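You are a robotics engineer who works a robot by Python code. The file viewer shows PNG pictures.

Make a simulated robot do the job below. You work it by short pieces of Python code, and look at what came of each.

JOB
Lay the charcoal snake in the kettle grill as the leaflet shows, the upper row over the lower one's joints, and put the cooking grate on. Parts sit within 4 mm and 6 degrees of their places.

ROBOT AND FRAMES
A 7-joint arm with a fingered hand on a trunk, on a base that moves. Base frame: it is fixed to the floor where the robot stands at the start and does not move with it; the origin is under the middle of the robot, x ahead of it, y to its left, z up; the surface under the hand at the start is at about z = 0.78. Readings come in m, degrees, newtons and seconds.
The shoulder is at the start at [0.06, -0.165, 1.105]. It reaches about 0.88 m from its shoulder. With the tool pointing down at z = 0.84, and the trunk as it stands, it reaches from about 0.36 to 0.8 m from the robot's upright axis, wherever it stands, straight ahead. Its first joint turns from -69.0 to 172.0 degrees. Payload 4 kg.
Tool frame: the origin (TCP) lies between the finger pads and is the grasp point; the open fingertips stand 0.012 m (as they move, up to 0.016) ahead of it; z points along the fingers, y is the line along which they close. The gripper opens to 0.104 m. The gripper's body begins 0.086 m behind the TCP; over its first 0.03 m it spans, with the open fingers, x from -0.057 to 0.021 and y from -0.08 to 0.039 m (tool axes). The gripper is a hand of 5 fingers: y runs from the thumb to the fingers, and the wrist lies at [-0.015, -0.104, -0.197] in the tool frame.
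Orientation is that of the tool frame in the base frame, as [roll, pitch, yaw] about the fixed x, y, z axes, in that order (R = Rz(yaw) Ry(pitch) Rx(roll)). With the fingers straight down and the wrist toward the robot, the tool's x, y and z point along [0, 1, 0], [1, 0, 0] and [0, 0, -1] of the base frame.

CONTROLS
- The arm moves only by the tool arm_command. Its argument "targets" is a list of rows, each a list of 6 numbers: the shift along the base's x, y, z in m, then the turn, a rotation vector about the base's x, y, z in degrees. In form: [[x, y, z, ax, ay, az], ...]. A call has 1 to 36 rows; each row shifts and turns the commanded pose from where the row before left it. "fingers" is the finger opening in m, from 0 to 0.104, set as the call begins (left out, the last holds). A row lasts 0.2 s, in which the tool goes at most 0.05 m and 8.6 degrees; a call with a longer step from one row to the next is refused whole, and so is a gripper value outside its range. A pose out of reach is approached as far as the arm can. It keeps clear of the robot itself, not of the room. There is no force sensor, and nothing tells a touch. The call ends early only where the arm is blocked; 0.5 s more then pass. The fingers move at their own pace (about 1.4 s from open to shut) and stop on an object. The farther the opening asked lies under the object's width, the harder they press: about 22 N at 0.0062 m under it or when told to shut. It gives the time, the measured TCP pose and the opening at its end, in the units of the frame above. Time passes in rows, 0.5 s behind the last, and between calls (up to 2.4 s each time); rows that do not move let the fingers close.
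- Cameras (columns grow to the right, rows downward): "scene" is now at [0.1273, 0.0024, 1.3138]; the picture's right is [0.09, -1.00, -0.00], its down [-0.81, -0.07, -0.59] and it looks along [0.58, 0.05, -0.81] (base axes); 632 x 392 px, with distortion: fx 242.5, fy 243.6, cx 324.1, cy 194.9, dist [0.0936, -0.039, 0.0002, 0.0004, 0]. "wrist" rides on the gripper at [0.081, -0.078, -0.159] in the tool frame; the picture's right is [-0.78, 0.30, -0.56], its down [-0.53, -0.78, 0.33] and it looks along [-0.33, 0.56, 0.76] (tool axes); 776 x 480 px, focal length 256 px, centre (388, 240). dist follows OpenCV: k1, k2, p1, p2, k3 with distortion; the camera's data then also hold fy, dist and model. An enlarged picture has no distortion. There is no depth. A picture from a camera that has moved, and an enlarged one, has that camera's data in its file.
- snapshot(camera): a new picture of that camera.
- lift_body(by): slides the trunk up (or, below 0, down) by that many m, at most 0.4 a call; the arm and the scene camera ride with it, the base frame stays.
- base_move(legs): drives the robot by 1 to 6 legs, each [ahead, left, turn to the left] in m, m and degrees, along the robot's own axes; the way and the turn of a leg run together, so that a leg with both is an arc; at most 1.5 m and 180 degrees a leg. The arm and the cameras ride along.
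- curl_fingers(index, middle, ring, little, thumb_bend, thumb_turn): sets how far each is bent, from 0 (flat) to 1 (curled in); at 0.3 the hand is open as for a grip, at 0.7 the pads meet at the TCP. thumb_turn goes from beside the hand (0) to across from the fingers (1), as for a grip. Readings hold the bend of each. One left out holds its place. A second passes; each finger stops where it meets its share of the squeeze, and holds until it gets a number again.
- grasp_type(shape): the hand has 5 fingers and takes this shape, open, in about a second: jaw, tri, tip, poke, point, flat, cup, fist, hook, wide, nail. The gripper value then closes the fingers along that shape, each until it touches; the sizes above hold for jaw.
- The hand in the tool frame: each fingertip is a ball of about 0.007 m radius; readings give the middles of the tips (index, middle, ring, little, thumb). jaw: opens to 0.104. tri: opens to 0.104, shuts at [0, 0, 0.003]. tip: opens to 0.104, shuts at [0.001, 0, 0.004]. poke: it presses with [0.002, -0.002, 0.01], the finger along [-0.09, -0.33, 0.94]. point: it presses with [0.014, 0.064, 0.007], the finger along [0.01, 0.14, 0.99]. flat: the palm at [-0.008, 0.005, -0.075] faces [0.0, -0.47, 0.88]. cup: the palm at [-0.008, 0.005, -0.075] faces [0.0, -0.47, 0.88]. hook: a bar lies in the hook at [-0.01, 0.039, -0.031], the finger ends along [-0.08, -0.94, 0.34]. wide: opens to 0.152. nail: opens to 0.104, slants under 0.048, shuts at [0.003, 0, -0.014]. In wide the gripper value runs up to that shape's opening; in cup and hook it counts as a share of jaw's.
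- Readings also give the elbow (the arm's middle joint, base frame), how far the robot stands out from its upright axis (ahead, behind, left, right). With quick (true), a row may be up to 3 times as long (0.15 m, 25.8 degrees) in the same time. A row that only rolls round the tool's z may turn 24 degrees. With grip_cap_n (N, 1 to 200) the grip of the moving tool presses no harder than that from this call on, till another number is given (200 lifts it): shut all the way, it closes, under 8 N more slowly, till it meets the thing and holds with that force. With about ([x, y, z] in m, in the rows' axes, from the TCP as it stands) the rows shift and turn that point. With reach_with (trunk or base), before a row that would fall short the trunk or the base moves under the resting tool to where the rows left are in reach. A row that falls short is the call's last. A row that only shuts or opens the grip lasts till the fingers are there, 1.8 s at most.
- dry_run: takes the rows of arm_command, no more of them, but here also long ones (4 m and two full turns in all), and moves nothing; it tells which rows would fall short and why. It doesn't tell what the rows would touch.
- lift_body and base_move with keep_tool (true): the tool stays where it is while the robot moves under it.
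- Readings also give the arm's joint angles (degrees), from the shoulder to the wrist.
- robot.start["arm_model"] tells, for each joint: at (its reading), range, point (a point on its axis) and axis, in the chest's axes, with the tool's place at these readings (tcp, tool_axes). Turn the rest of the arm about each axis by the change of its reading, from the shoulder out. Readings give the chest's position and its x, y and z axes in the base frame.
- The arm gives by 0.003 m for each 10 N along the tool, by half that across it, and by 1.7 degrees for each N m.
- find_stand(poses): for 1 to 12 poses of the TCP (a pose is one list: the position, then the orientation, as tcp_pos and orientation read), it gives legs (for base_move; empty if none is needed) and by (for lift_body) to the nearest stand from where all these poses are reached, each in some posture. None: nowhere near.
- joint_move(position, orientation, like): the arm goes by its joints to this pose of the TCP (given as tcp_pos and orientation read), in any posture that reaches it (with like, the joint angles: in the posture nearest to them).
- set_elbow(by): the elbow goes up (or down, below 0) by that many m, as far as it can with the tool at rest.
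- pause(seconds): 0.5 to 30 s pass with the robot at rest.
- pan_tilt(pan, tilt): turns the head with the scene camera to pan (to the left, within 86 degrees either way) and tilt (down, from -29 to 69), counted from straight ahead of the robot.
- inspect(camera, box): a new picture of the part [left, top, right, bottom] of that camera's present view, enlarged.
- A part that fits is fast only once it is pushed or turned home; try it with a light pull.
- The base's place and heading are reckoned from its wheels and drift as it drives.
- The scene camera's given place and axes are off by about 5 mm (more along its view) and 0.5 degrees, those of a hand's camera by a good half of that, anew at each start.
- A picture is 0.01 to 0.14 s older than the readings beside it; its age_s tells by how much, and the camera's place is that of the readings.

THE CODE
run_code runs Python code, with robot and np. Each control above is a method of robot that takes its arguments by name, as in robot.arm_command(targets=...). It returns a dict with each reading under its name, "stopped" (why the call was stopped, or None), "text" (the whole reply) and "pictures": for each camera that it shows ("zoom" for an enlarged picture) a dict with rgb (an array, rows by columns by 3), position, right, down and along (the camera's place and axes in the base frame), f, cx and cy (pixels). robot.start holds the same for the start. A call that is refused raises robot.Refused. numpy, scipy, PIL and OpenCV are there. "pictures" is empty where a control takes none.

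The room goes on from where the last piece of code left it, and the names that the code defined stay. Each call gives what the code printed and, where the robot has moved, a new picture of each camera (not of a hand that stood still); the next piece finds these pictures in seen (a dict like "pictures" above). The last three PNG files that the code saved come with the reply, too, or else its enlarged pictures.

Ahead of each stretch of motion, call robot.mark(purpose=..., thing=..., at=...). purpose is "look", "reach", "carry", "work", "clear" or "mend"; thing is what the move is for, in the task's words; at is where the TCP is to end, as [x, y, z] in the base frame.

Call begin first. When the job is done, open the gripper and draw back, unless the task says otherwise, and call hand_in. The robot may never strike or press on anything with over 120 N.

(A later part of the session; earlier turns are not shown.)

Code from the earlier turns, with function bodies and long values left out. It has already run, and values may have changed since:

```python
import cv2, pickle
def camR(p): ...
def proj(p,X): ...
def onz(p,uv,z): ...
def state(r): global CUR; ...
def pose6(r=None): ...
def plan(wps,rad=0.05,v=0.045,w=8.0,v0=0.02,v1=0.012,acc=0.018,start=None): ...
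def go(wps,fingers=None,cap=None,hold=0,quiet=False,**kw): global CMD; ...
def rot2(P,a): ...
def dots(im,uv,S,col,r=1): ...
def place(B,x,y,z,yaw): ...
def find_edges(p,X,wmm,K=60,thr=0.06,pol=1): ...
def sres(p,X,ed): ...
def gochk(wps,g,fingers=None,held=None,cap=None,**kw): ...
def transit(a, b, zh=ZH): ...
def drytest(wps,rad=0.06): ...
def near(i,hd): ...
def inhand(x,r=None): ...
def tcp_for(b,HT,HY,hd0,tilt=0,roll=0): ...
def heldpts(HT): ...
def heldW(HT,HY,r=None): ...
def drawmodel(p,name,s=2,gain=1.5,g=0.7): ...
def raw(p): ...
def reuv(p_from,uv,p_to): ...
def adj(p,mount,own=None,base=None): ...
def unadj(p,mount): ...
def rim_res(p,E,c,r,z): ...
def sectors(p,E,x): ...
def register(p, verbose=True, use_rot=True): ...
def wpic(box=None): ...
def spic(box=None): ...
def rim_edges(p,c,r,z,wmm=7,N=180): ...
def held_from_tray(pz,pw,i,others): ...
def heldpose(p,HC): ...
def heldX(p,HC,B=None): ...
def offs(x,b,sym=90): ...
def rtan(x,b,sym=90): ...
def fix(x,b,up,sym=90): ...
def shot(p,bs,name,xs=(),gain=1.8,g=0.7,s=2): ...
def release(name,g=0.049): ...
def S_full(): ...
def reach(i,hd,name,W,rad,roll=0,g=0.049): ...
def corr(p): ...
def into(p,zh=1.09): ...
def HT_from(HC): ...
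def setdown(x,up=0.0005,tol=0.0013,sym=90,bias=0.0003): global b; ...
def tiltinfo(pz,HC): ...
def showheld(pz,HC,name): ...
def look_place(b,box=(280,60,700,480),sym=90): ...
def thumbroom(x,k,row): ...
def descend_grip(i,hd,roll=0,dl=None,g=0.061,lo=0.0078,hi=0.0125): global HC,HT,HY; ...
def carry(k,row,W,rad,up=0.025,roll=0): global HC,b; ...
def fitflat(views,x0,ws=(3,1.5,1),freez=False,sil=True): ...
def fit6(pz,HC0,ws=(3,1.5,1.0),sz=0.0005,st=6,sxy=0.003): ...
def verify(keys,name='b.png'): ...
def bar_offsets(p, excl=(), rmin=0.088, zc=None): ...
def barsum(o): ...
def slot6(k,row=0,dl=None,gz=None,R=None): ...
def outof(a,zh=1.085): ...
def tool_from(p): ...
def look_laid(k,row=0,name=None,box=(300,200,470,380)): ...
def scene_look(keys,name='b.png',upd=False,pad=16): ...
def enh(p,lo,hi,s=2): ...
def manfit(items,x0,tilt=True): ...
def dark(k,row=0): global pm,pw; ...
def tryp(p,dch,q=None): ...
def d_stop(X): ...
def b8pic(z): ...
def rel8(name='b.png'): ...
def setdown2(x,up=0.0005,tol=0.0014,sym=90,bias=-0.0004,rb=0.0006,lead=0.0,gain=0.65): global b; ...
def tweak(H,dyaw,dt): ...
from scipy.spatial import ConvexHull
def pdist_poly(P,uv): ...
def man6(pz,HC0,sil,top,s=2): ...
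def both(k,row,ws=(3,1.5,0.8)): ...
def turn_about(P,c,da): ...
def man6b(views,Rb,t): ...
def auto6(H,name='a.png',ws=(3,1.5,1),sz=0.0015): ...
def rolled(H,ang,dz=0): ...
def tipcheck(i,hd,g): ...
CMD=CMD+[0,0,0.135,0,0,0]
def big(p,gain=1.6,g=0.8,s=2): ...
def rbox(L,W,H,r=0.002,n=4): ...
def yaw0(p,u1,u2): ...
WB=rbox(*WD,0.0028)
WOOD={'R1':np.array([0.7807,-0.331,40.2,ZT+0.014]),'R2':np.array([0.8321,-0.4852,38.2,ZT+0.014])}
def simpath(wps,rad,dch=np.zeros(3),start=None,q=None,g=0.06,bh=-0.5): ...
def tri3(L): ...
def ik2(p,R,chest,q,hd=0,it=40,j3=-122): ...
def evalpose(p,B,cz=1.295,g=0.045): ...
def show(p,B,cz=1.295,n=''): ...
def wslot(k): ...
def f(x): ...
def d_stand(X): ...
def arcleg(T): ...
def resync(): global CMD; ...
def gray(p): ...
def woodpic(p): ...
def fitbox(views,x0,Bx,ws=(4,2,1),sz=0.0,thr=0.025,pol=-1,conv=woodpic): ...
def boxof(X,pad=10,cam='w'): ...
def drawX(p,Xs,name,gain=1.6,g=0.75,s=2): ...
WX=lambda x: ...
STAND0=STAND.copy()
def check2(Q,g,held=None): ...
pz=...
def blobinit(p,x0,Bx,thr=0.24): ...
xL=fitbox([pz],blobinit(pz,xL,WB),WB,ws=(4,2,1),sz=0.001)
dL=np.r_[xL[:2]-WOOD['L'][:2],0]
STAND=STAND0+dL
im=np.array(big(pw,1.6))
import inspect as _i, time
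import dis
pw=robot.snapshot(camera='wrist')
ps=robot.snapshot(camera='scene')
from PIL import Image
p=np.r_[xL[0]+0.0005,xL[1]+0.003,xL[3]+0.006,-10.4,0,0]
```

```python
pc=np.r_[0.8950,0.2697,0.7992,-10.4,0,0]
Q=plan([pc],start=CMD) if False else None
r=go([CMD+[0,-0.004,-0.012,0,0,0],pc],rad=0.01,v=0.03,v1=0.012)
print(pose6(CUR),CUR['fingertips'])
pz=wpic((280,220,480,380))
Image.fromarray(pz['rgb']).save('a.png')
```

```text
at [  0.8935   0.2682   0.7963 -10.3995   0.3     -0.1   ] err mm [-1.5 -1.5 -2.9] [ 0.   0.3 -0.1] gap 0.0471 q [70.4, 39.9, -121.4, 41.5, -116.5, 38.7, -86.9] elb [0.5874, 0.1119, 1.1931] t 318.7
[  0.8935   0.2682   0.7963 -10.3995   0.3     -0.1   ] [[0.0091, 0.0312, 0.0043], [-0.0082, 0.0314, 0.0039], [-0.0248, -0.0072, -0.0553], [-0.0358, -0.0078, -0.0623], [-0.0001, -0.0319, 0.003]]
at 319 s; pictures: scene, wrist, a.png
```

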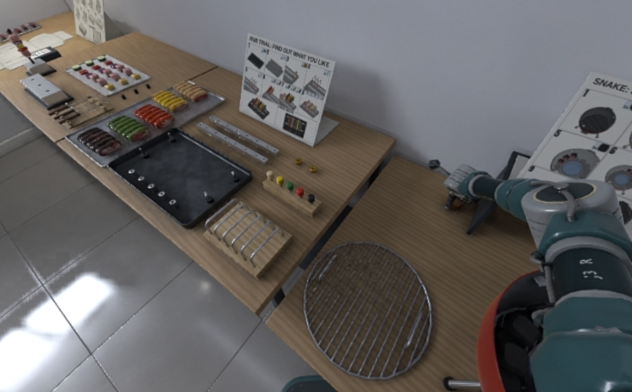

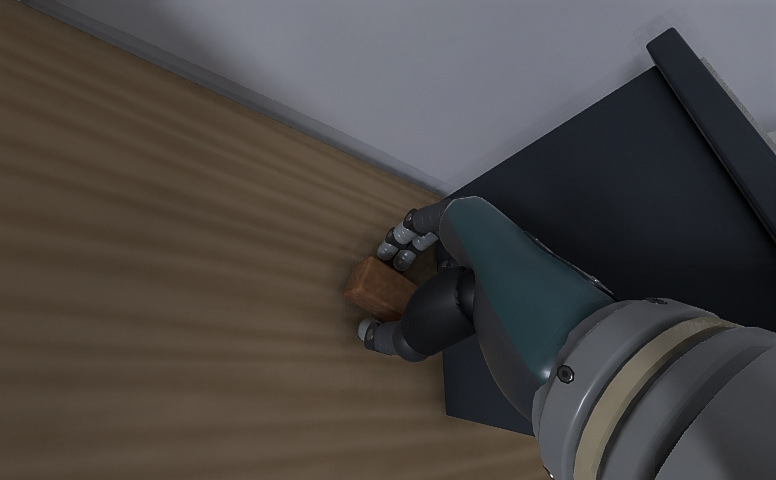

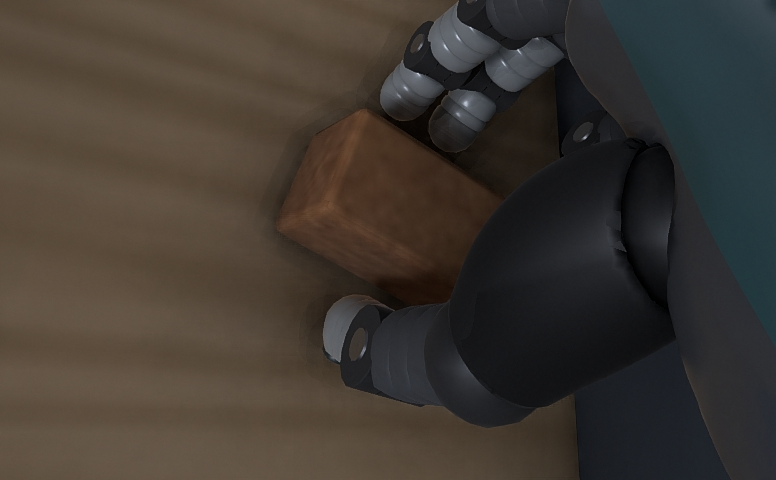

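```python
x1=fitbox([pz],xL,WB,ws=(4,2,1),sz=0.0)
print(x1, tool_from(pz))
drawX(pz,[WX(x1)],'a.png')
```

```text
box fit n [63] rms 0.97 [ 0.9 -0.5  3.4  0. ]
[ 0.8941  0.2668 83.0277  0.7903] (array([0.8936, 0.2681, 0.7976]), array([[ 0.1795,  0.9837,  0.0072],
       [ 0.9838, -0.1795, -0.0011],
       [ 0.0002,  0.0073, -1.    ]]))
at 319 s; pictures: a.png
```

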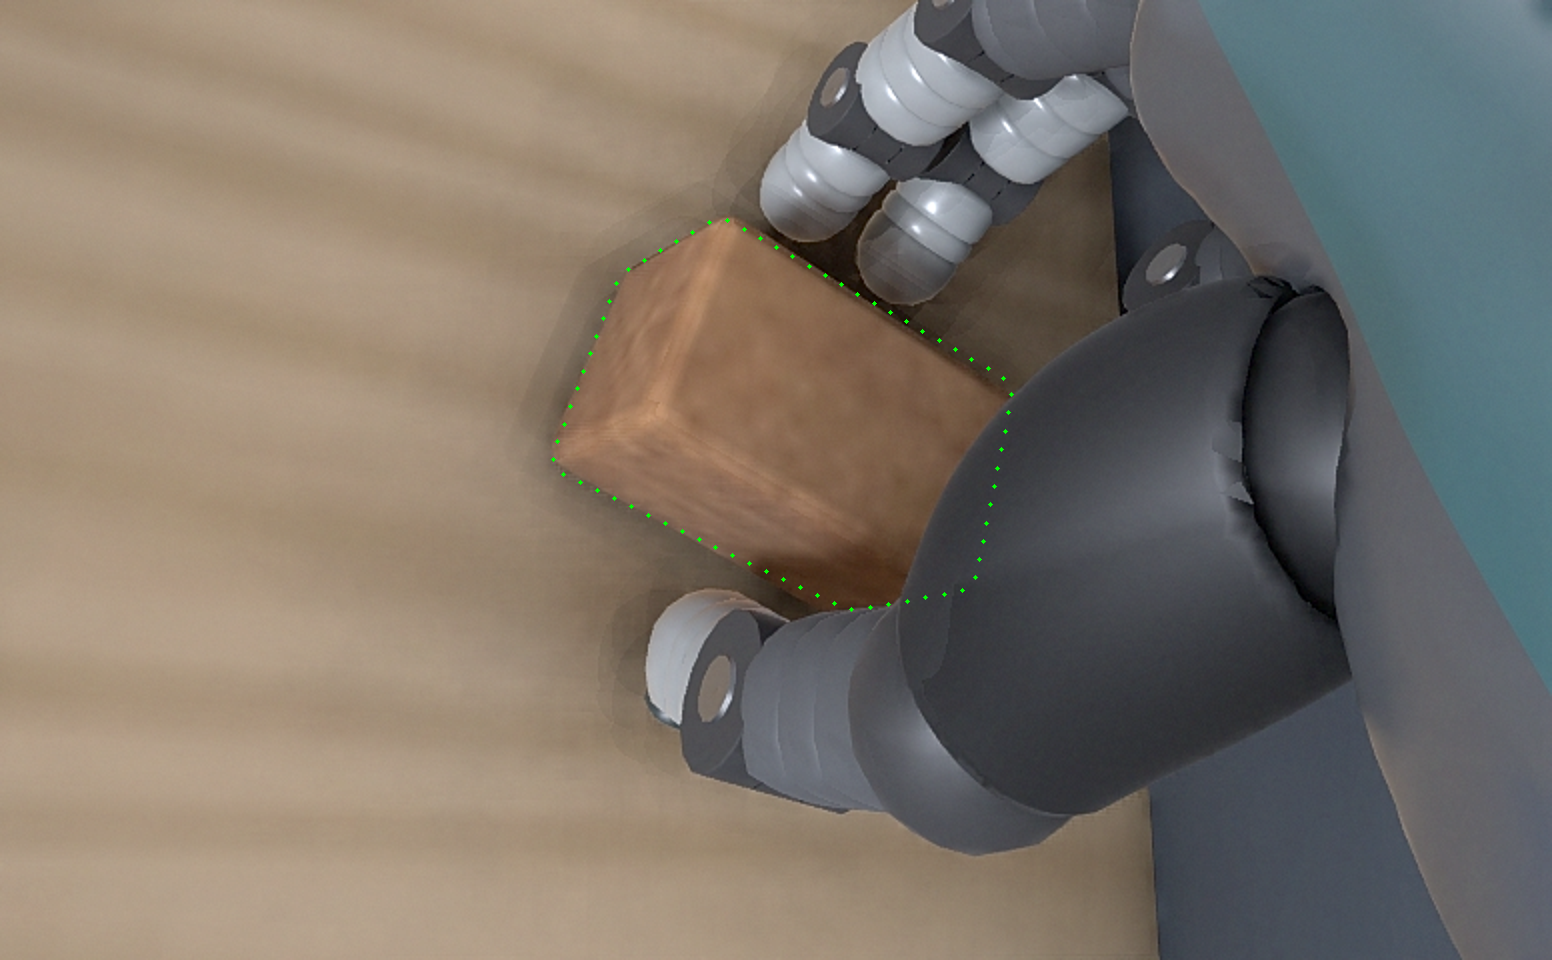

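```python
r=state(robot.arm_command(targets=[[0]*6],fingers=0.015,grip_cap_n=8))
print(CUR['finger_gap'],CUR['fingertips'],pose6(CUR))
pz=wpic((300,230,460,360))
x1=fitbox([pz],np.r_[0.8936,0.267,79.6,0.7903],WB,ws=(3,2,1),sz=0.0)
print(x1, tool_from(pz)[0])
drawX(pz,[WX(x1)],'a.png')
```

```text
0.0261 [[0.0091, 0.0195, 0.0033], [-0.0097, 0.0192, 0.0035], [-0.0249, -0.0077, -0.0605], [-0.0357, -0.0061, -0.0661], [0.0004, -0.0217, 0.0025]] [  0.8933   0.2684   0.796  -10.3995   0.3     -0.1   ]
  box fit n [57] rms 0.45 [ 0.8 -0.6  0.6  0. ]
[ 0.8944  0.2664 80.2174  0.7903] [0.8933 0.2682 0.7972]
at 320 s; pictures: scene, wrist, a.png
```

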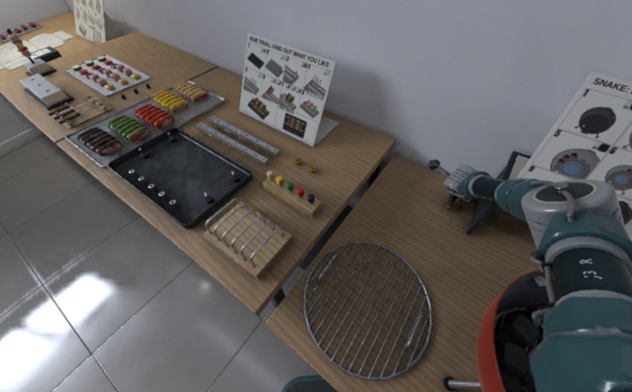

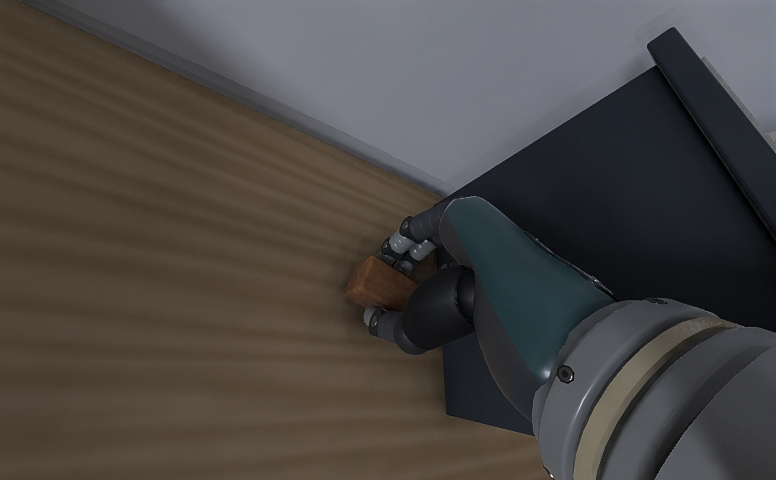

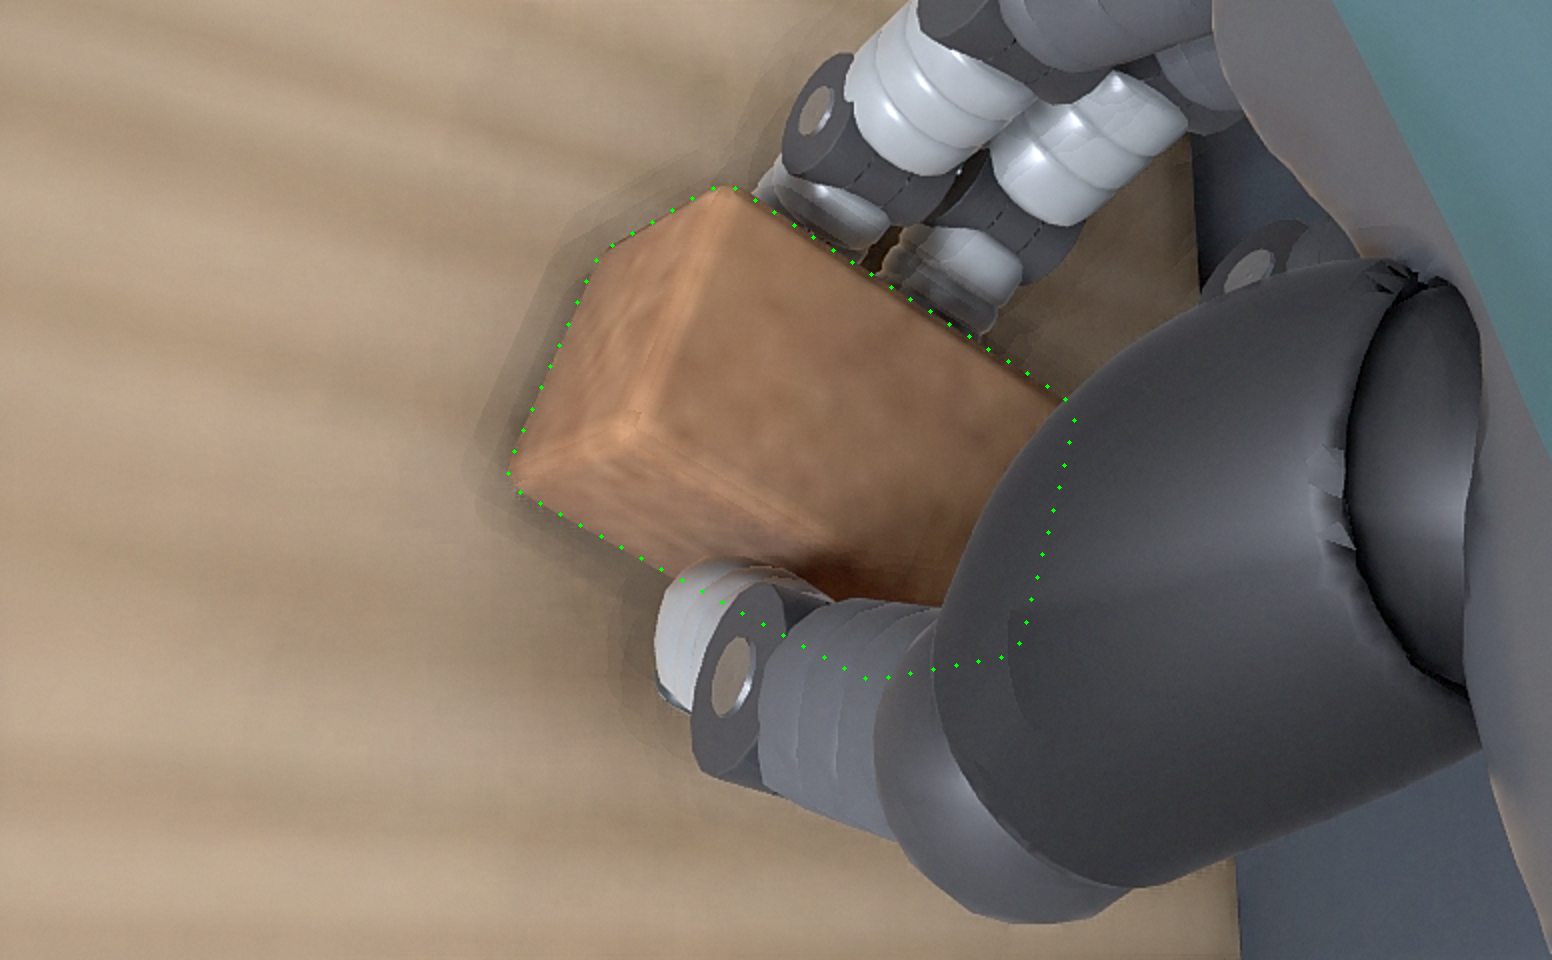

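```python
dis.dis(heldpose)
print(camR(pz), pz['right'])
dis.dis(look_place)
```

```text
31           RESUME                   0

 32           LOAD_GLOBAL              1 (camR + NULL)
              LOAD_FAST                0 (p)
              CALL                     1
              LOAD_ATTR                2 (T)
              STORE_FAST_LOAD_FAST    34 (R, R)
              LOAD_FAST                1 (HC)
              LOAD_CONST               1 (0)
              BINARY_SUBSCR
              BINARY_OP                4 (@)
              STORE_FAST_LOAD_FAST    50 (Rb, R)
              LOAD_FAST                1 (HC)
              LOAD_CONST               2 (1)
              BINARY_SUBSCR
              BINARY_OP                4 (@)
              LOAD_FAST                0 (p)
              LOAD_CONST               3 ('position')
              BINARY_SUBSCR
              BINARY_OP                0 (+)
              STORE_FAST               4 (t)

 33           LOAD_GLOBAL              4 (np)
              LOAD_ATTR                7 (array + NULL|self)
              LOAD_FAST                4 (t)
              LOAD_CONST               1 (0)
              BINARY_SUBSCR
              LOAD_FAST                4 (t)
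              LOAD_CONST               2 (1)
              BINARY_SUBSCR
              LOAD_GLOBAL              4 (np)
              LOAD_ATTR                9 (degrees + NULL|self)
              LOAD_GLOBAL              4 (np)
              LOAD_ATTR               11 (arctan2 + NULL|self)
              LOAD_FAST                3 (Rb)
              LOAD_CONST               4 ((1, 0))
              BINARY_SUBSCR
              LOAD_FAST                3 (Rb)
              LOAD_CONST               5 ((0, 0))
              BINARY_SUBSCR
              CALL                     2
              CALL                     1
              LOAD_FAST                4 (t)
              LOAD_CONST               6 (2)
              BINARY_SUBSCR
              BUILD_LIST               4
              CALL                     1
              LOAD_FAST_LOAD_FAST     52 (Rb, t)
              BUILD_TUPLE              3
              RETURN_VALUE
[[ 0.148  -0.8158  0.559 ]
 [-0.8568 -0.3881 -0.3395]
 [ 0.494  -0.4287 -0.7564]] [ 0.148  -0.8158  0.559 ]
  2           RESUME                   0

  3           LOAD_GLOBAL              1 (register + NULL)
              LOAD_GLOBAL              3 (wpic + NULL)
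              LOAD_FAST                1 (box)
              CALL                     1
              LOAD_CONST               1 (False)
              LOAD_CONST               2 (('verbose',))
              CALL_KW                  2
              UNPACK_SEQUENCE          2
              STORE_FAST_STORE_FAST   52 (q, own)
              LOAD_GLOBAL              5 (heldpose + NULL)
              LOAD_FAST                3 (q)
              LOAD_GLOBAL              6 (HC)
              CALL                     2
              UNPACK_SEQUENCE          3
              STORE_FAST_STORE_FAST   86 (x, Rb)
              STORE_FAST               7 (t)

  4           LOAD_FAST                7 (t)
              LOAD_GLOBAL              8 (HALFH)
              LOAD_FAST                6 (Rb)
              LOAD_CONST               0 (None)
              LOAD_CONST               0 (None)
              BUILD_SLICE              2
              LOAD_CONST               3 (2)
              BUILD_TUPLE              2
              BINARY_SUBSCR
              BINARY_OP                5 (*)
              BINARY_OP               10 (-)
              LOAD_CONST               0 (None)
              LOAD_CONST               3 (2)
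              BINARY_SLICE
              LOAD_FAST                5 (x)
              LOAD_CONST               0 (None)
              LOAD_CONST               3 (2)
              STORE_SLICE
              LOAD_GLOBAL             10 (BODY)
              LOAD_FAST                6 (Rb)
              LOAD_ATTR               12 (T)
              BINARY_OP                4 (@)
              LOAD_FAST                7 (t)
              BINARY_OP                0 (+)
              LOAD_CONST               0 (None)
              LOAD_CONST               0 (None)
              BUILD_SLICE              2
              LOAD_CONST               3 (2)
              BUILD_TUPLE              2
              BINARY_SUBSCR
              LOAD_ATTR               15 (min + NULL|self)
              CALL                     0
              LOAD_GLOBAL              8 (HALFH)
              BINARY_OP                0 (+)
              LOAD_FAST                5 (x)
              LOAD_CONST               4 (3)
              STORE_SUBSCR

  5           LOAD_GLOBAL             17 (print + NULL)
              LOAD_CONST               5 ('held - place:')
              LOAD_GLOBAL             19 (rtan + NULL)
              LOAD_FAST_LOAD_FAST     80 (x, b)
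              LOAD_FAST                2 (sym)
              CALL                     3
              LOAD_CONST               6 ('| reg')
              LOAD_GLOBAL             20 (np)
              LOAD_ATTR               23 (round + NULL|self)
              LOAD_FAST                4 (own)
              LOAD_CONST               0 (None)
              LOAD_CONST               4 (3)
              BINARY_SLICE
              LOAD_CONST               7 (1000.0)
              BINARY_OP                5 (*)
              LOAD_CONST               8 (1)
              CALL                     2
              CALL                     4
              POP_TOP
              LOAD_FAST_LOAD_FAST     52 (q, own)
              LOAD_FAST                5 (x)
              BUILD_TUPLE              3
              RETURN_VALUE
at 320 s; pictures: none, as the robot has not moved
```

```python
def Rz3(a):
    a=np.radians(a); return np.array([[np.cos(a),-np.sin(a),0],[np.sin(a),np.cos(a),0],[0,0,1]])
def mkHC(p,x):
    R=camR(p); return (R@Rz3(x[2]), R@(np.r_[x[0],x[1],x[3]]-p['position']))
def intool(p,HCx):
    t0,Rt=tool_from(p); x,Rb,t=heldpose(p,HCx)
    return Rt.T@(t-t0), Rt.T@Rb
x2=fitbox([pz],np.r_[0.8933,0.2673,80,0.792],WB,ws=(3,2,1),sz=0.0)
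x3=fitbox([pz],x2,WB,ws=(2,1),sz=0.004)
print(x2,x3)
HC=mkHC(pz,x2); HALFH=0.014; BODY=WB
print(intool(pz,HC))
print(CUR['stands out'],CUR['robot x, y, heading'],CUR['trunk travel left (down, up)'])
for k in (1,3,5): print(k,wslot(k))
RS=(0.15,-0.30,35.)
print(arcleg(RS))
```

```text
box fit n [57] rms 0.48 [ 0.4 -0.2 -0.  -0. ]
  box fit n [57] rms 0.48 [ 0.6 -0.5  0.3 -1.3]
[ 0.8937  0.2671 79.9719  0.792 ] [ 0.8943  0.2666 80.3128  0.7907]
(array([-0.001 ,  0.0006,  0.0052]), array([[ 1.    , -0.005 , -0.0002],
       [-0.005 , -1.    ,  0.0073],
       [-0.0002, -0.0073, -1.    ]]))
[0.676, 0.24, 0.24, 0.547] [0.1085, 0.128, 47.7] [-0.79, 0.12]
1 [ 0.4794  0.0272 19.78    0.9865]
3 [  0.5936   0.0067 -40.22     0.9865]
5 [   0.6328   -0.1025 -100.22      0.9865]
[-0.25212347565444293, -0.3494265735776613, -12.700000000000003]
at 320 s; pictures: none, as the robot has not moved
```

```python
a=CMD.copy()
wps=[a+[0,0,0.02,0,0,0], a+[-0.04,0.015,0.12,0,0,0], np.r_[0.68,0.31,1.12,-28,0,0]]
Q=plan(wps,start=CMD,rad=0.06)
print(len(Q)); check2(Q,0.03,None)
for B in [(0.15,-0.30,35.),(0.14,-0.25,30.)]:
  for cz in (1.295,1.24):
    print(B,cz)
    show(np.r_[0.4794,0.0272,0.993,-70.2,0,0],B,cz,'U1')
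    show(np.r_[0.4794,0.0272,1.10,-70.2,0,0],B,cz,'U1 up')
    show(np.r_[0.5936,0.0067,0.993,-40.2,0,0],B,cz,'U3')
    show(np.r_[0.6328,-0.1025,0.993,-10.2,0,0],B,cz,'U5')
    show(np.r_[0.7807,-0.331,0.798,40.2,0,0],B,cz,'R1')
    show(np.r_[0.7807,-0.331,0.798,-49.8,0,0],B,cz,'R1w')
    show(np.r_[0.8321,-0.4852,0.798,-51.8,0,0],B,cz,'R2')
```

```text
13
rows 12 ik 0 hand 195 arm 78 held 1000 bowl 305 | every row is in reach | q [ 106.   57. -106.  108. -113.  106.  -57.]
   stand 15
(0.15, -0.3, 35.0) 1.295
   U1 ik 0 arm 110 hand 15 margin 13 [  99.  -10. -121.   75.  -69.   98.    2.]
   U1 up ik 0 arm 215 hand 65 margin 13 [ 115.  -10. -122.   78.  -56.  101.   -2.]
   U3 ik 0 arm 112 hand 31 margin 22 [  99.    4. -121.   84.  -94.   93.  -27.]
   U5 ik 0 arm 164 hand 19 margin 26 [ 100.   32. -121.  114. -122.   87.  -47.]
   R1 ik 0 arm 148 hand 67 margin 11 [  67.   68. -116.   85. -153.   12. -111.]
   R1w ik 0 arm 25 hand 12 margin 26 [  73.   49. -121.   82. -129.   71.  -39.]
   R2 ik 0 arm 174 hand 161 margin 26 [  71.   63. -121.   74. -130.   57.  -52.]
(0.15, -0.3, 35.0) 1.24
   U1 ik 0 arm 110 hand 15 margin 13 [ 108.  -10. -121.   78.  -62.   99.    1.]
   U1 up ik 0 arm 215 hand 65 margin 12 [ 123.  -10. -122.   77.  -50.  103.   -6.]
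   U3 ik 0 arm 112 hand 31 margin 21 [ 107.    4. -122.   86.  -88.   94.  -29.]
   U5 ik 0 arm 161 hand 19 margin 26 [ 109.   32. -121.  116. -114.   87.  -49.]
   R1 ik 0 arm 148 hand 67 margin 27 [  78.   74. -120.   93. -136.   17. -128.]
   R1w ik 0 arm 25 hand 12 margin 26 [  80.   54. -121.   90. -127.   77.  -41.]
   R2 ik 0 arm 175 hand 161 margin 26 [  79.   69. -121.   82. -130.   64.  -56.]
(0.14, -0.25, 30.0) 1.295
   U1 ik 0 arm 110 hand 15 margin 15 [ 101.   -8. -121.   84.  -71.   96.    4.]
   U1 up ik 0 arm 215 hand 65 margin 15 [ 118.   -8. -121.   87.  -57.   97.   -2.]
   U3 ik 0 arm 112 hand 31 margin 22 [ 100.    6. -121.   91.  -96.   93.  -27.]
   U5 ik 0 arm 164 hand 19 margin 26 [ 100.   35. -121.  117. -125.   86.  -50.]
   R1 ik 0 arm 148 hand 67 margin 26 [  71.   65. -121.   80. -133.    6. -132.]
   R1w ik 0 arm 25 hand 12 margin 26 [  74.   49. -121.   80. -131.   68.  -44.]
   R2 ik 0 arm 170 hand 161 margin 26 [  71.   60. -121.   68. -128.   53.  -58.]
(0.14, -0.25, 30.0) 1.24
   U1 ik 0 arm 110 hand 15 margin 15 [ 110.   -8. -121.   87.  -63.   96.    2.]
   U1 up ik 0 arm 213 hand 65 margin 15 [ 126.   -8. -121.   86.  -50.  100.   -6.]
   U3 ik 0 arm 112 hand 31 margin 22 [ 109.    6. -122.   93.  -90.   93.  -29.]
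   U5 ik 0 arm 161 hand 19 margin 24 [ 109.   35. -121.  120. -118.   86.  -52.]
   R1 ik 0 arm 148 hand 67 margin 22 [  80.   71. -122.   88. -116.   13. -150.]
   R1w ik 0 arm 25 hand 12 margin 26 [  81.   54. -121.   88. -129.   74.  -46.]
   R2 ik 0 arm 172 hand 161 margin 26 [  79.   66. -121.   77. -129.   59.  -62.]
at 320 s; pictures: scene, wrist
```

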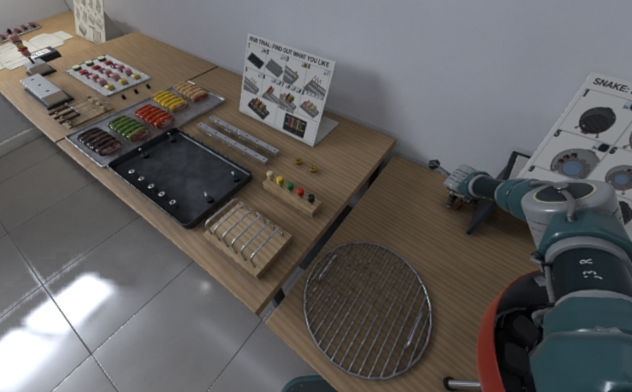

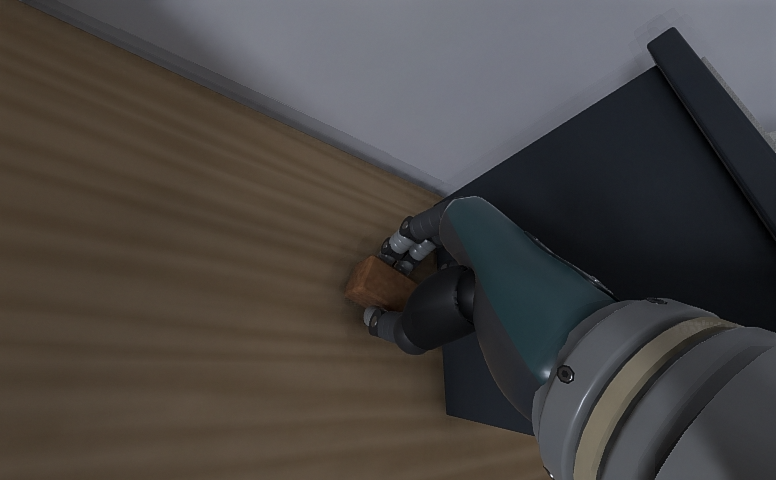

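```python
robot.mark(purpose='carry',thing='wood chunk onto upper briquette 1',at=[0.479,0.027,0.993])
r=go(wps,rad=0.06)
pz2=wpic((300,230,460,360))
print(CUR['finger_gap'],CUR['fingertips'])
drawX(pz2,[heldX(pz2,HC,WB)],'a.png')
```

```text
at [  0.6793   0.3079   1.1182 -27.699    0.6     -0.1   ] err mm [-0.7 -2.1 -1.8] [ 0.3  0.6 -0.1] gap 0.0255 q [112.1, 54.9, -114.1, 109.0, -110.6, 103.1, -55.2] elb [0.5972, 0.0314, 1.3651] t 322.9
0.0255 [[0.0091, 0.0195, 0.0033], [-0.0097, 0.0192, 0.0035], [-0.0247, -0.0037, -0.0662], [-0.0375, -0.0067, -0.0707], [-0.0006, -0.0222, 0.0029]]
at 323 s; pictures: scene, wrist, a.png
```

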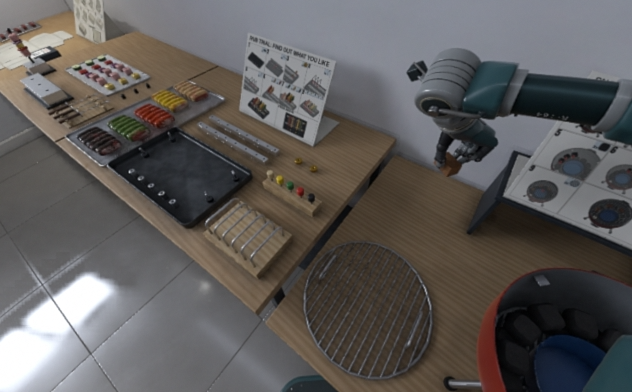

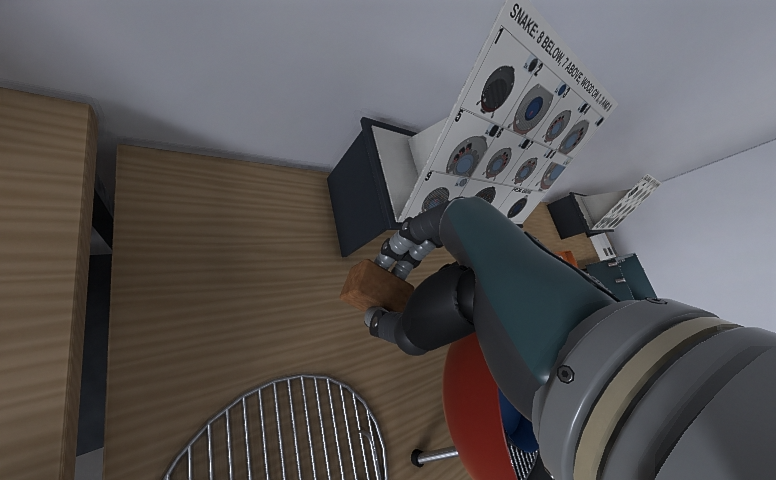

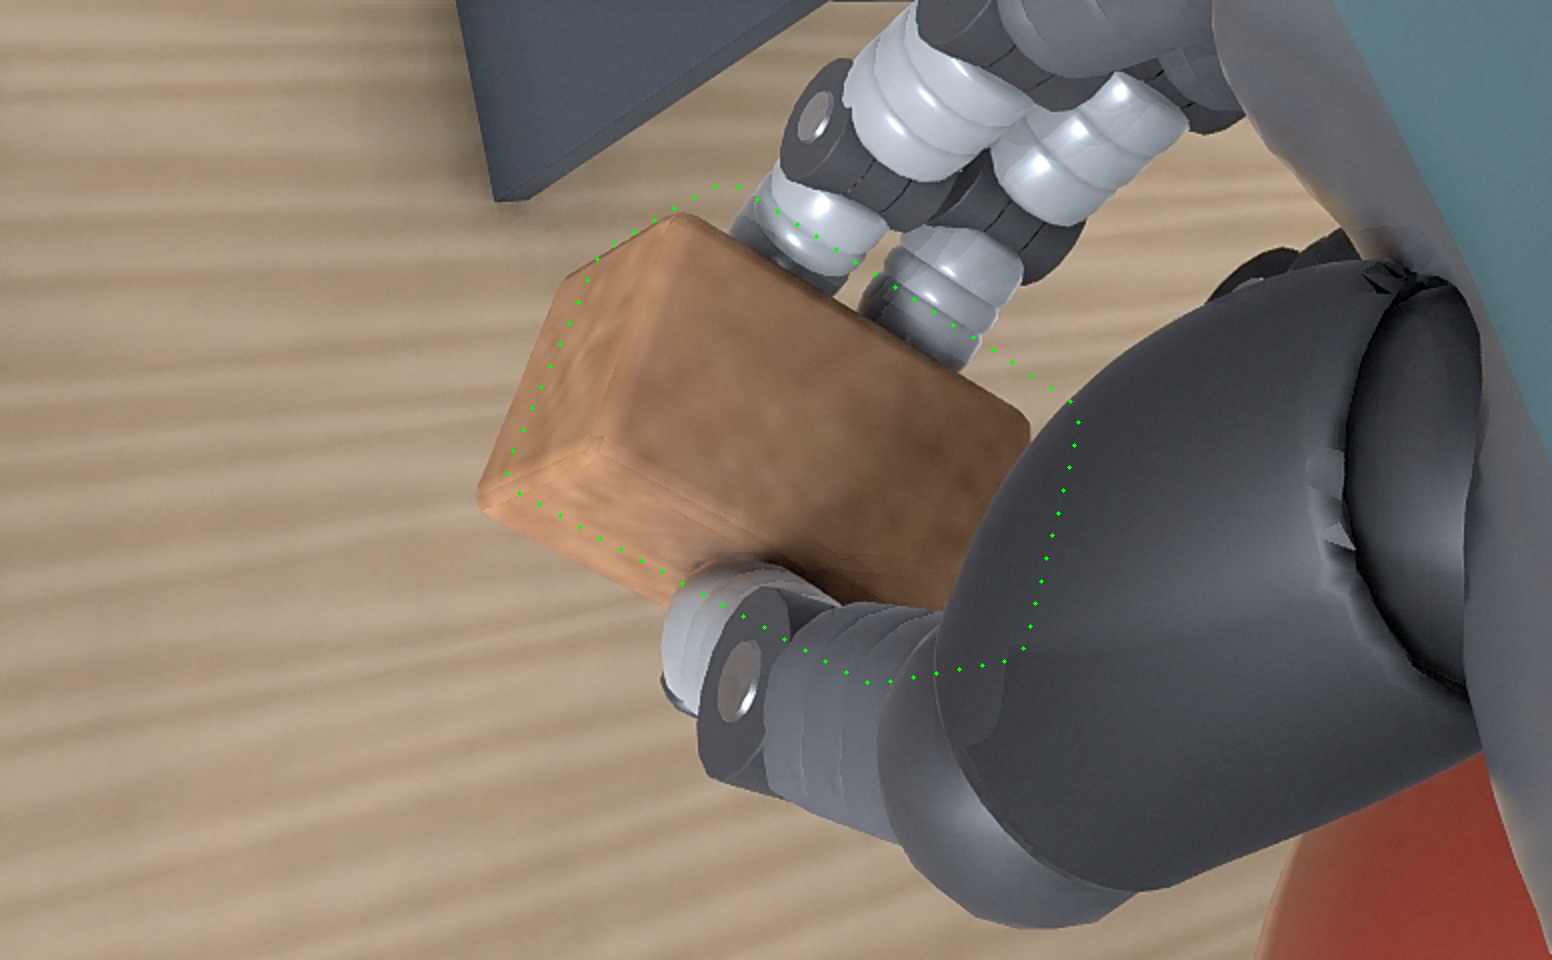

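```python
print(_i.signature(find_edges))
dis.dis(woodpic)
x,Rb,t=heldpose(pz2,HC)
ps=spic(boxof(WB@Rb.T+t,pad=14,cam='s'))
drawX(ps,[WB@Rb.T+t],'b.png',s=1)
```

```text
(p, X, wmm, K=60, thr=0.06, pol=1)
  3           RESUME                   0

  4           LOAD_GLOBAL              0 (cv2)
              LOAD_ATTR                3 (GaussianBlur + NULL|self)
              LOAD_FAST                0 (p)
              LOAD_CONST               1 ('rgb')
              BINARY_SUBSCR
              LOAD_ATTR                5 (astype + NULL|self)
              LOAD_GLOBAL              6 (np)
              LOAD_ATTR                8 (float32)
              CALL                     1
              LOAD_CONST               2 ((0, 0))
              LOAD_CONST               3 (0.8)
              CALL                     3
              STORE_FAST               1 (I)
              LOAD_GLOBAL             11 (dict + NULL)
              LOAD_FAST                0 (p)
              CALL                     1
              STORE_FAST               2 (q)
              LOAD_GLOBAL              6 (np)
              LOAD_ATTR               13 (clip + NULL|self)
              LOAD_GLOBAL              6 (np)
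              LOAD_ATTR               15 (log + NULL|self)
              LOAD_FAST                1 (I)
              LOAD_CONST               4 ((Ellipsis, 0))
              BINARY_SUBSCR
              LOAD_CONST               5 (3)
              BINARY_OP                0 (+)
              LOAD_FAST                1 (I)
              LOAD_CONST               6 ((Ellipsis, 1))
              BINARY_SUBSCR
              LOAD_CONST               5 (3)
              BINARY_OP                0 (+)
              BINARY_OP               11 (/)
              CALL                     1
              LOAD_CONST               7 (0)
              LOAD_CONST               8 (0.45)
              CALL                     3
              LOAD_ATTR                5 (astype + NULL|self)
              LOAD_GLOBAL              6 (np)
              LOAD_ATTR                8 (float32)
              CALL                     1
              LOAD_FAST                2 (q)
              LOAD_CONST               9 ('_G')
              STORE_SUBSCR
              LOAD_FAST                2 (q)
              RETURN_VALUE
at 323 s; pictures: b.png
```

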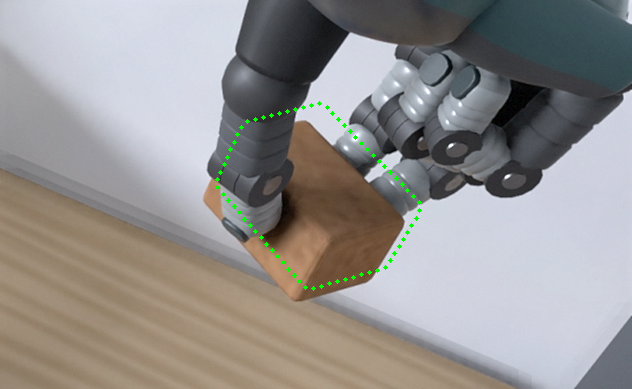

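```python
from scipy.optimize import least_squares
from scipy.spatial.transform import Rotation as Rot
dis.dis(fitbox)
```

```text
16 (z0)
                BUILD_TUPLE              5
                LOAD_CONST               5 (<code object f at 0x5609d2a83d20, file "code162", line 9>)
                MAKE_FUNCTION
                SET_FUNCTION_ATTRIBUTE   8 (closure)
                STORE_FAST              11 (f)

  12            LOAD_GLOBAL              9 (least_squares + NULL)
                LOAD_FAST_LOAD_FAST    184 (f, x)
                BUILD_LIST               0
                LOAD_CONST               6 ((0.001, 0.001, 2, 0.001))
                LIST_EXTEND              1
                LOAD_CONST               7 (('x_scale',))
                CALL_KW                  3
                STORE_FAST_LOAD_FAST   204 (s_, s_)
                LOAD_ATTR               10 (x)
                STORE_FAST               8 (x)
                JUMP_BACKWARD           74 (to L5)

   7   L10:     END_FOR
                POP_TOP

  13            LOAD_GLOBAL             13 (print + NULL)
                LOAD_CONST               8 ('  box fit n')
                LOAD_DEREF              15 (es)
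                GET_ITER
                LOAD_FAST_AND_CLEAR     13 (a)
                SWAP                     2
       L11:     BUILD_LIST               0
                SWAP                     2
                GET_ITER
       L12:     FOR_ITER                17 (to L13)
                STORE_FAST              13 (a)
                LOAD_GLOBAL             15 (len + NULL)
                LOAD_FAST               13 (a)
                LOAD_CONST               9 (0)
                BINARY_SUBSCR
                CALL                     1
                LIST_APPEND              2
                JUMP_BACKWARD           19 (to L12)
       L13:     END_FOR
                POP_TOP
       L14:     SWAP                     2
                STORE_FAST              13 (a)
                LOAD_CONST              10 ('rms %.2f')
                LOAD_GLOBAL              0 (np)
                LOAD_ATTR               17 (sqrt + NULL|self)
                LOAD_GLOBAL              0 (np)
                LOAD_ATTR               19 (mean + NULL|self)
                LOAD_FAST_CHECK         12 (s_)
                LOAD_ATTR               20 (fun)
                LOAD_CONST               0 (None)
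                LOAD_CONST              11 (-1)
                BINARY_SLICE
                LOAD_CONST              12 (2)
                BINARY_OP                8 (**)
                CALL                     1
                CALL                     1
                BINARY_OP                6 (%)
                LOAD_GLOBAL              0 (np)
                LOAD_ATTR               23 (round + NULL|self)
                LOAD_FAST_LOAD_FAST    129 (x, x0)
                BINARY_OP               10 (-)
                BUILD_LIST               0
                LOAD_CONST              13 ((1000.0, 1000.0, 1, 1000.0))
                LIST_EXTEND              1
                BINARY_OP                5 (*)
                LOAD_CONST              14 (1)
                CALL                     2
                CALL                     4
                POP_TOP
                LOAD_FAST                8 (x)
                RETURN_VALUE

  --   L15:     SWAP                     2
                POP_TOP

   6            SWAP                     2
                STORE_FAST               9 (p)
                RERAISE                  0

  --   L16:     SWAP                     2
                POP_TOP

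   8            SWAP                     2
                STORE_FAST               9 (p)
                RERAISE                  0

  --   L17:     SWAP                     2
                POP_TOP

  13            SWAP                     2
                STORE_FAST              13 (a)
                RERAISE                  0
ExceptionTable:
  L1 to L4 -> L15 [2]
  L6 to L9 -> L16 [3]
  L11 to L14 -> L17 [5]

Disassembly of <code object <lambda> at 0x7f9ccab78ad0, file "code162", line 6>:
  --           COPY_FREE_VARS           1

   6           RESUME                   0
               LOAD_GLOBAL              1 (place + NULL)
               LOAD_DEREF               1 (Bx)
               LOAD_FAST                0 (x)
               LOAD_CONST               1 (0)
               BINARY_SUBSCR
               LOAD_FAST                0 (x)
               LOAD_CONST               2 (1)
               BINARY_SUBSCR
               LOAD_FAST                0 (x)
               LOAD_CONST               3 (3)
               BINARY_SUBSCR
               LOAD_FAST                0 (x)
               LOAD_CONST               4 (2)
               BINARY_SUBSCR
               CALL                     5
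               RETURN_VALUE

Disassembly of <code object f at 0x5609d2a83d20, file "code162", line 9>:
  --           COPY_FREE_VARS           5

   9           RESUME                   0

  10           LOAD_GLOBAL              0 (np)
               LOAD_ATTR                3 (concatenate + NULL|self)
               LOAD_GLOBAL              5 (zip + NULL)
               LOAD_DEREF               7 (views)
               LOAD_DEREF               5 (es)
               CALL                     2
               GET_ITER
               LOAD_FAST_AND_CLEAR      1 (p)
               LOAD_FAST_AND_CLEAR      2 (a)
               SWAP                     3
       L1:     BUILD_LIST               0
               SWAP                     2
               GET_ITER
       L2:     FOR_ITER                24 (to L3)
               UNPACK_SEQUENCE          2
               STORE_FAST_STORE_FAST   18 (p, a)
               LOAD_GLOBAL              7 (sres + NULL)
               LOAD_FAST                1 (p)
               LOAD_DEREF               4 (X)
               PUSH_NULL
               LOAD_FAST                0 (x)
               CALL                     1
               LOAD_FAST                2 (a)
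               CALL                     3
               LIST_APPEND              2
               JUMP_BACKWARD           26 (to L2)
       L3:     END_FOR
               POP_TOP
       L4:     SWAP                     3
               STORE_FAST               2 (a)
               STORE_FAST               1 (p)
               CALL                     1
               LOAD_CONST               1 (0.3)
               BINARY_OP               11 (/)
               STORE_FAST               3 (e)

  11           LOAD_GLOBAL              0 (np)
               LOAD_ATTR                8 (r_)
               LOAD_GLOBAL              0 (np)
               LOAD_ATTR               11 (sign + NULL|self)
               LOAD_FAST                3 (e)
               CALL                     1
               LOAD_GLOBAL              0 (np)
               LOAD_ATTR               13 (sqrt + NULL|self)
               LOAD_GLOBAL              0 (np)
               LOAD_ATTR               15 (log1p + NULL|self)
               LOAD_FAST_LOAD_FAST     51 (e, e)
               BINARY_OP                5 (*)
               CALL                     1
               CALL                     1
               BINARY_OP                5 (*)
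               LOAD_FAST                0 (x)
               LOAD_CONST               2 (3)
               BINARY_SUBSCR
               LOAD_DEREF               8 (z0)
               BINARY_OP               10 (-)
               LOAD_GLOBAL             17 (max + NULL)
               LOAD_DEREF               6 (sz)
               LOAD_CONST               3 (1e-05)
               CALL                     2
               BINARY_OP               11 (/)
               BUILD_TUPLE              2
               BINARY_SUBSCR
               RETURN_VALUE

  --   L5:     SWAP                     2
               POP_TOP

  10           SWAP                     3
               STORE_FAST               2 (a)
               STORE_FAST               1 (p)
               RERAISE                  0
ExceptionTable:
  L1 to L4 -> L5 [5]
at 323 s; pictures: none, as the robot has not moved
```

```python
import cv2
e=find_edges(woodpic(pz2),heldX(pz2,HC,WB),4,K=90,thr=0.025,pol=-1)
print(type(e),[np.shape(a) for a in e])
dis.dis(sres)
```

```text
<class 'tuple'> [(43, 2), (43, 2), ()]
 30           RESUME                   0

 31           LOAD_FAST                2 (ed)
              UNPACK_SEQUENCE          3
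              STORE_FAST_STORE_FAST   52 (E, Nn)
              STORE_FAST_LOAD_FAST    83 (ppm, E)
              LOAD_FAST                4 (Nn)
              BINARY_OP                5 (*)
              LOAD_ATTR                1 (sum + NULL|self)
              LOAD_CONST               1 (1)
              CALL                     1
              LOAD_FAST                4 (Nn)
              LOAD_GLOBAL              3 (proj + NULL)
              LOAD_FAST_LOAD_FAST      1 (p, X)
              CALL                     2
              LOAD_ATTR                4 (T)
              BINARY_OP                4 (@)
              LOAD_ATTR                7 (max + NULL|self)
              LOAD_CONST               1 (1)
              CALL                     1
              BINARY_OP               10 (-)
              LOAD_FAST                5 (ppm)
              BINARY_OP               11 (/)
              RETURN_VALUE
at 323 s; pictures: none, as the robot has not moved
```

```python
from scipy.spatial import ConvexHull
from scipy.ndimage import map_coordinates
def hullp(p,X):
    uv=proj(p,X); h=ConvexHull(uv); return uv[h.vertices]
def sdist(poly,E):
    A=poly; Bv=np.roll(poly,-1,0); D=Bv-A; L=np.linalg.norm(D,axis=1)+1e-12
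    Nn=np.c_[D[:,1],-D[:,0]]/L[:,None]
    if ((A-A.mean(0))*Nn).sum(1).mean()<0: Nn=-Nn
    t=np.clip(((E[:,None]-A[None])*D[None]).sum(2)/L**2,0,1)
    d=np.linalg.norm(E[:,None]-(A[None]+t[...,None]*D[None]),axis=2).min(1)
    s=((E[:,None]-A[None])*Nn[None]).sum(2).max(1)
    return np.where(s>0,d,-d)
def featG(p,kind='wood'):
    I=cv2.GaussianBlur(p['rgb'].astype(np.float32),(0,0),0.9)
    if kind=='wood': return np.clip(np.log((I[...,0]+3)/(I[...,1]+3)),0,0.5)
    if kind=='white': return np.log(I.mean(2)+5)
def edges6(p,X,wmm,kind='wood',thr=0.03,n=110,ex=None):
    key='_F'+kind
    if key not in p: p[key]=featG(p,kind)
    G=p[key]; poly=hullp(p,X); ppm=p['f']/((X.mean(0)-p['position'])@p['along'])/1000
    c=np.r_[poly,poly[:1]]; s=np.r_[0,np.cumsum(np.linalg.norm(np.diff(c,axis=0),axis=1))]
    ss=np.linspace(0,s[-1],n,endpoint=False); f_=lambda u:np.c_[np.interp(u%s[-1],s,c[:,0]),np.interp(u%s[-1],s,c[:,1])]
    Pp=f_(ss); Tt=f_(ss+3)-f_(ss-3); Tt/=np.linalg.norm(Tt,axis=1)[:,None]; Nn=np.c_[Tt[:,1],-Tt[:,0]]
    if ((Pp-Pp.mean(0))*Nn).sum(1).mean()<0: Nn=-Nn
    ts=np.arange(-wmm*ppm,wmm*ppm+.01,0.5); out=[]; dl=max(0.5*ppm,1.5)
    for q_,nn,tt in zip(Pp,Nn,Tt):
        def pr(o):
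            pts=q_[None,None]+(ts+o)[:,None,None]*nn+np.arange(-3,4)[None,:,None]*tt
            return map_coordinates(G,[pts[...,1],pts[...,0]],order=1,mode='nearest').mean(1)
        g=pr(-dl)-pr(dl); i=np.argmax(g)
        if g[i]<thr or i==0 or i==len(ts)-1: continue
        lo=i
        while lo>0 and g[lo-1]>0.7*g[i]: lo-=1
        hi=i
        while hi<len(g)-1 and g[hi+1]>0.7*g[i]: hi+=1
        w_=g[lo:hi+1]-0.7*g[i]+1e-9
        e_=q_+nn*(ts[lo:hi+1]@w_/w_.sum())
        if ex is not None and ex(e_): continue
        out.append(e_)
    return np.array(out).reshape(-1,2),ppm
def fitpose(views,R0,t0,Bx,ws=(6,4,2,1),kind='wood',exs=None,st=(0.004,0.004,0.006),sr=(8,8,8),thr=0.03,soff=0.0015,name=None):
    exs=exs or [None]*len(views); nv=len(views); v=np.zeros(6+3*(nv-1))
    def RT(v): return Rot.from_rotvec(np.radians(v[3:6])).as_matrix()@R0, t0+v[:3]*1e-3
    def Xs(v,i):
        R_,t_=RT(v); return Bx@R_.T+t_+(0 if i==0 else v[3+3*i:6+3*i]*1e-3)
    for w_ in ws:
        es=[edges6(p,Xs(v,i),w_,kind,thr,ex=exs[i]) for i,p in enumerate(views)]
        def f(v):
            e=np.concatenate([sdist(hullp(p,Xs(v,i)),es[i][0])/es[i][1] for i,p in enumerate(views) if len(es[i][0])])/(0.12*max(w_,2))
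            return np.r_[np.sign(e)*np.sqrt(np.log1p(e*e))*0.7, v[:3]*1e-3/np.array(st), v[3:6]/np.array(sr), v[6:]*1e-3/soff]
        v=least_squares(f,v,diff_step=None,x_scale=1.0).x
    res=[sdist(hullp(p,Xs(v,i)),es[i][0])/es[i][1] for i,p in enumerate(views)]
    print('fitpose',np.round(v,1),'n',[len(r_) for r_ in res],'med',[round(float(np.median(abs(r_))),2) for r_ in res])
    if name:
        ims=[]
        for i,p in enumerate(views):
            im=np.clip(255*(p['rgb']/255.*1.5)**0.8,0,255).astype(np.uint8).copy()
            cv2.polylines(im,[np.round(hullp(p,Xs(v,i))*16).astype(np.int32)],True,(0,255,0),1,cv2.LINE_AA,4)
            for e_ in es[i][0]: cv2.circle(im,tuple(np.round(e_*16).astype(int)),24,(255,0,255),-1,cv2.LINE_AA,4)
            ims.append(cv2.resize(im,(int(im.shape[1]*600/im.shape[0]),600)))
        Image.fromarray(np.hstack(ims)).save(name)
    return RT(v)
def polyex(*polys):
    ps_=[np.array(a,np.float32) for a in polys]
    return lambda e:any(cv2.pointPolygonTest(a,(float(e[0]),float(e[1])),False)>=0 for a in ps_)
exW=polyex([(322,300),(345,272),(400,275),(425,295),(460,295),(465,260),(510,210),(560,160),(776,100),(776,480),(322,480)])
exS=polyex([(210,60),(310,60),(305,150),(300,200),(280,245),(240,250),(215,235),(205,170)])
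x,Rb,t=heldpose(pz2,HC)
R_,t_=fitpose([pz2,ps],Rb,t+[0,0,-0.004],WB,exs=[exW,exS],name='a.png')
HC2=(camR(pz2)@R_,camR(pz2)@(t_-pz2['position']))
a_,b_=intool(pz2,HC2); print(a_*1e3,np.round(b_,3), np.degrees(Rot.from_matrix(b_@np.diag([1,-1,-1])).as_rotvec()))
```

```text
fitpose [-0.3 -0.  -4.   0.2  0.9  1.3  2.1  2.4 -0.9] n [67, 74] med [0.03, 0.08]
[-1.2113  0.1793 13.1989] [[ 1.    -0.027  0.004]
 [-0.027 -0.999  0.023]
 [ 0.004 -0.023 -1.   ]] [ 1.3015 -0.2206 -1.5619]
at 323 s; pictures: a.png
```

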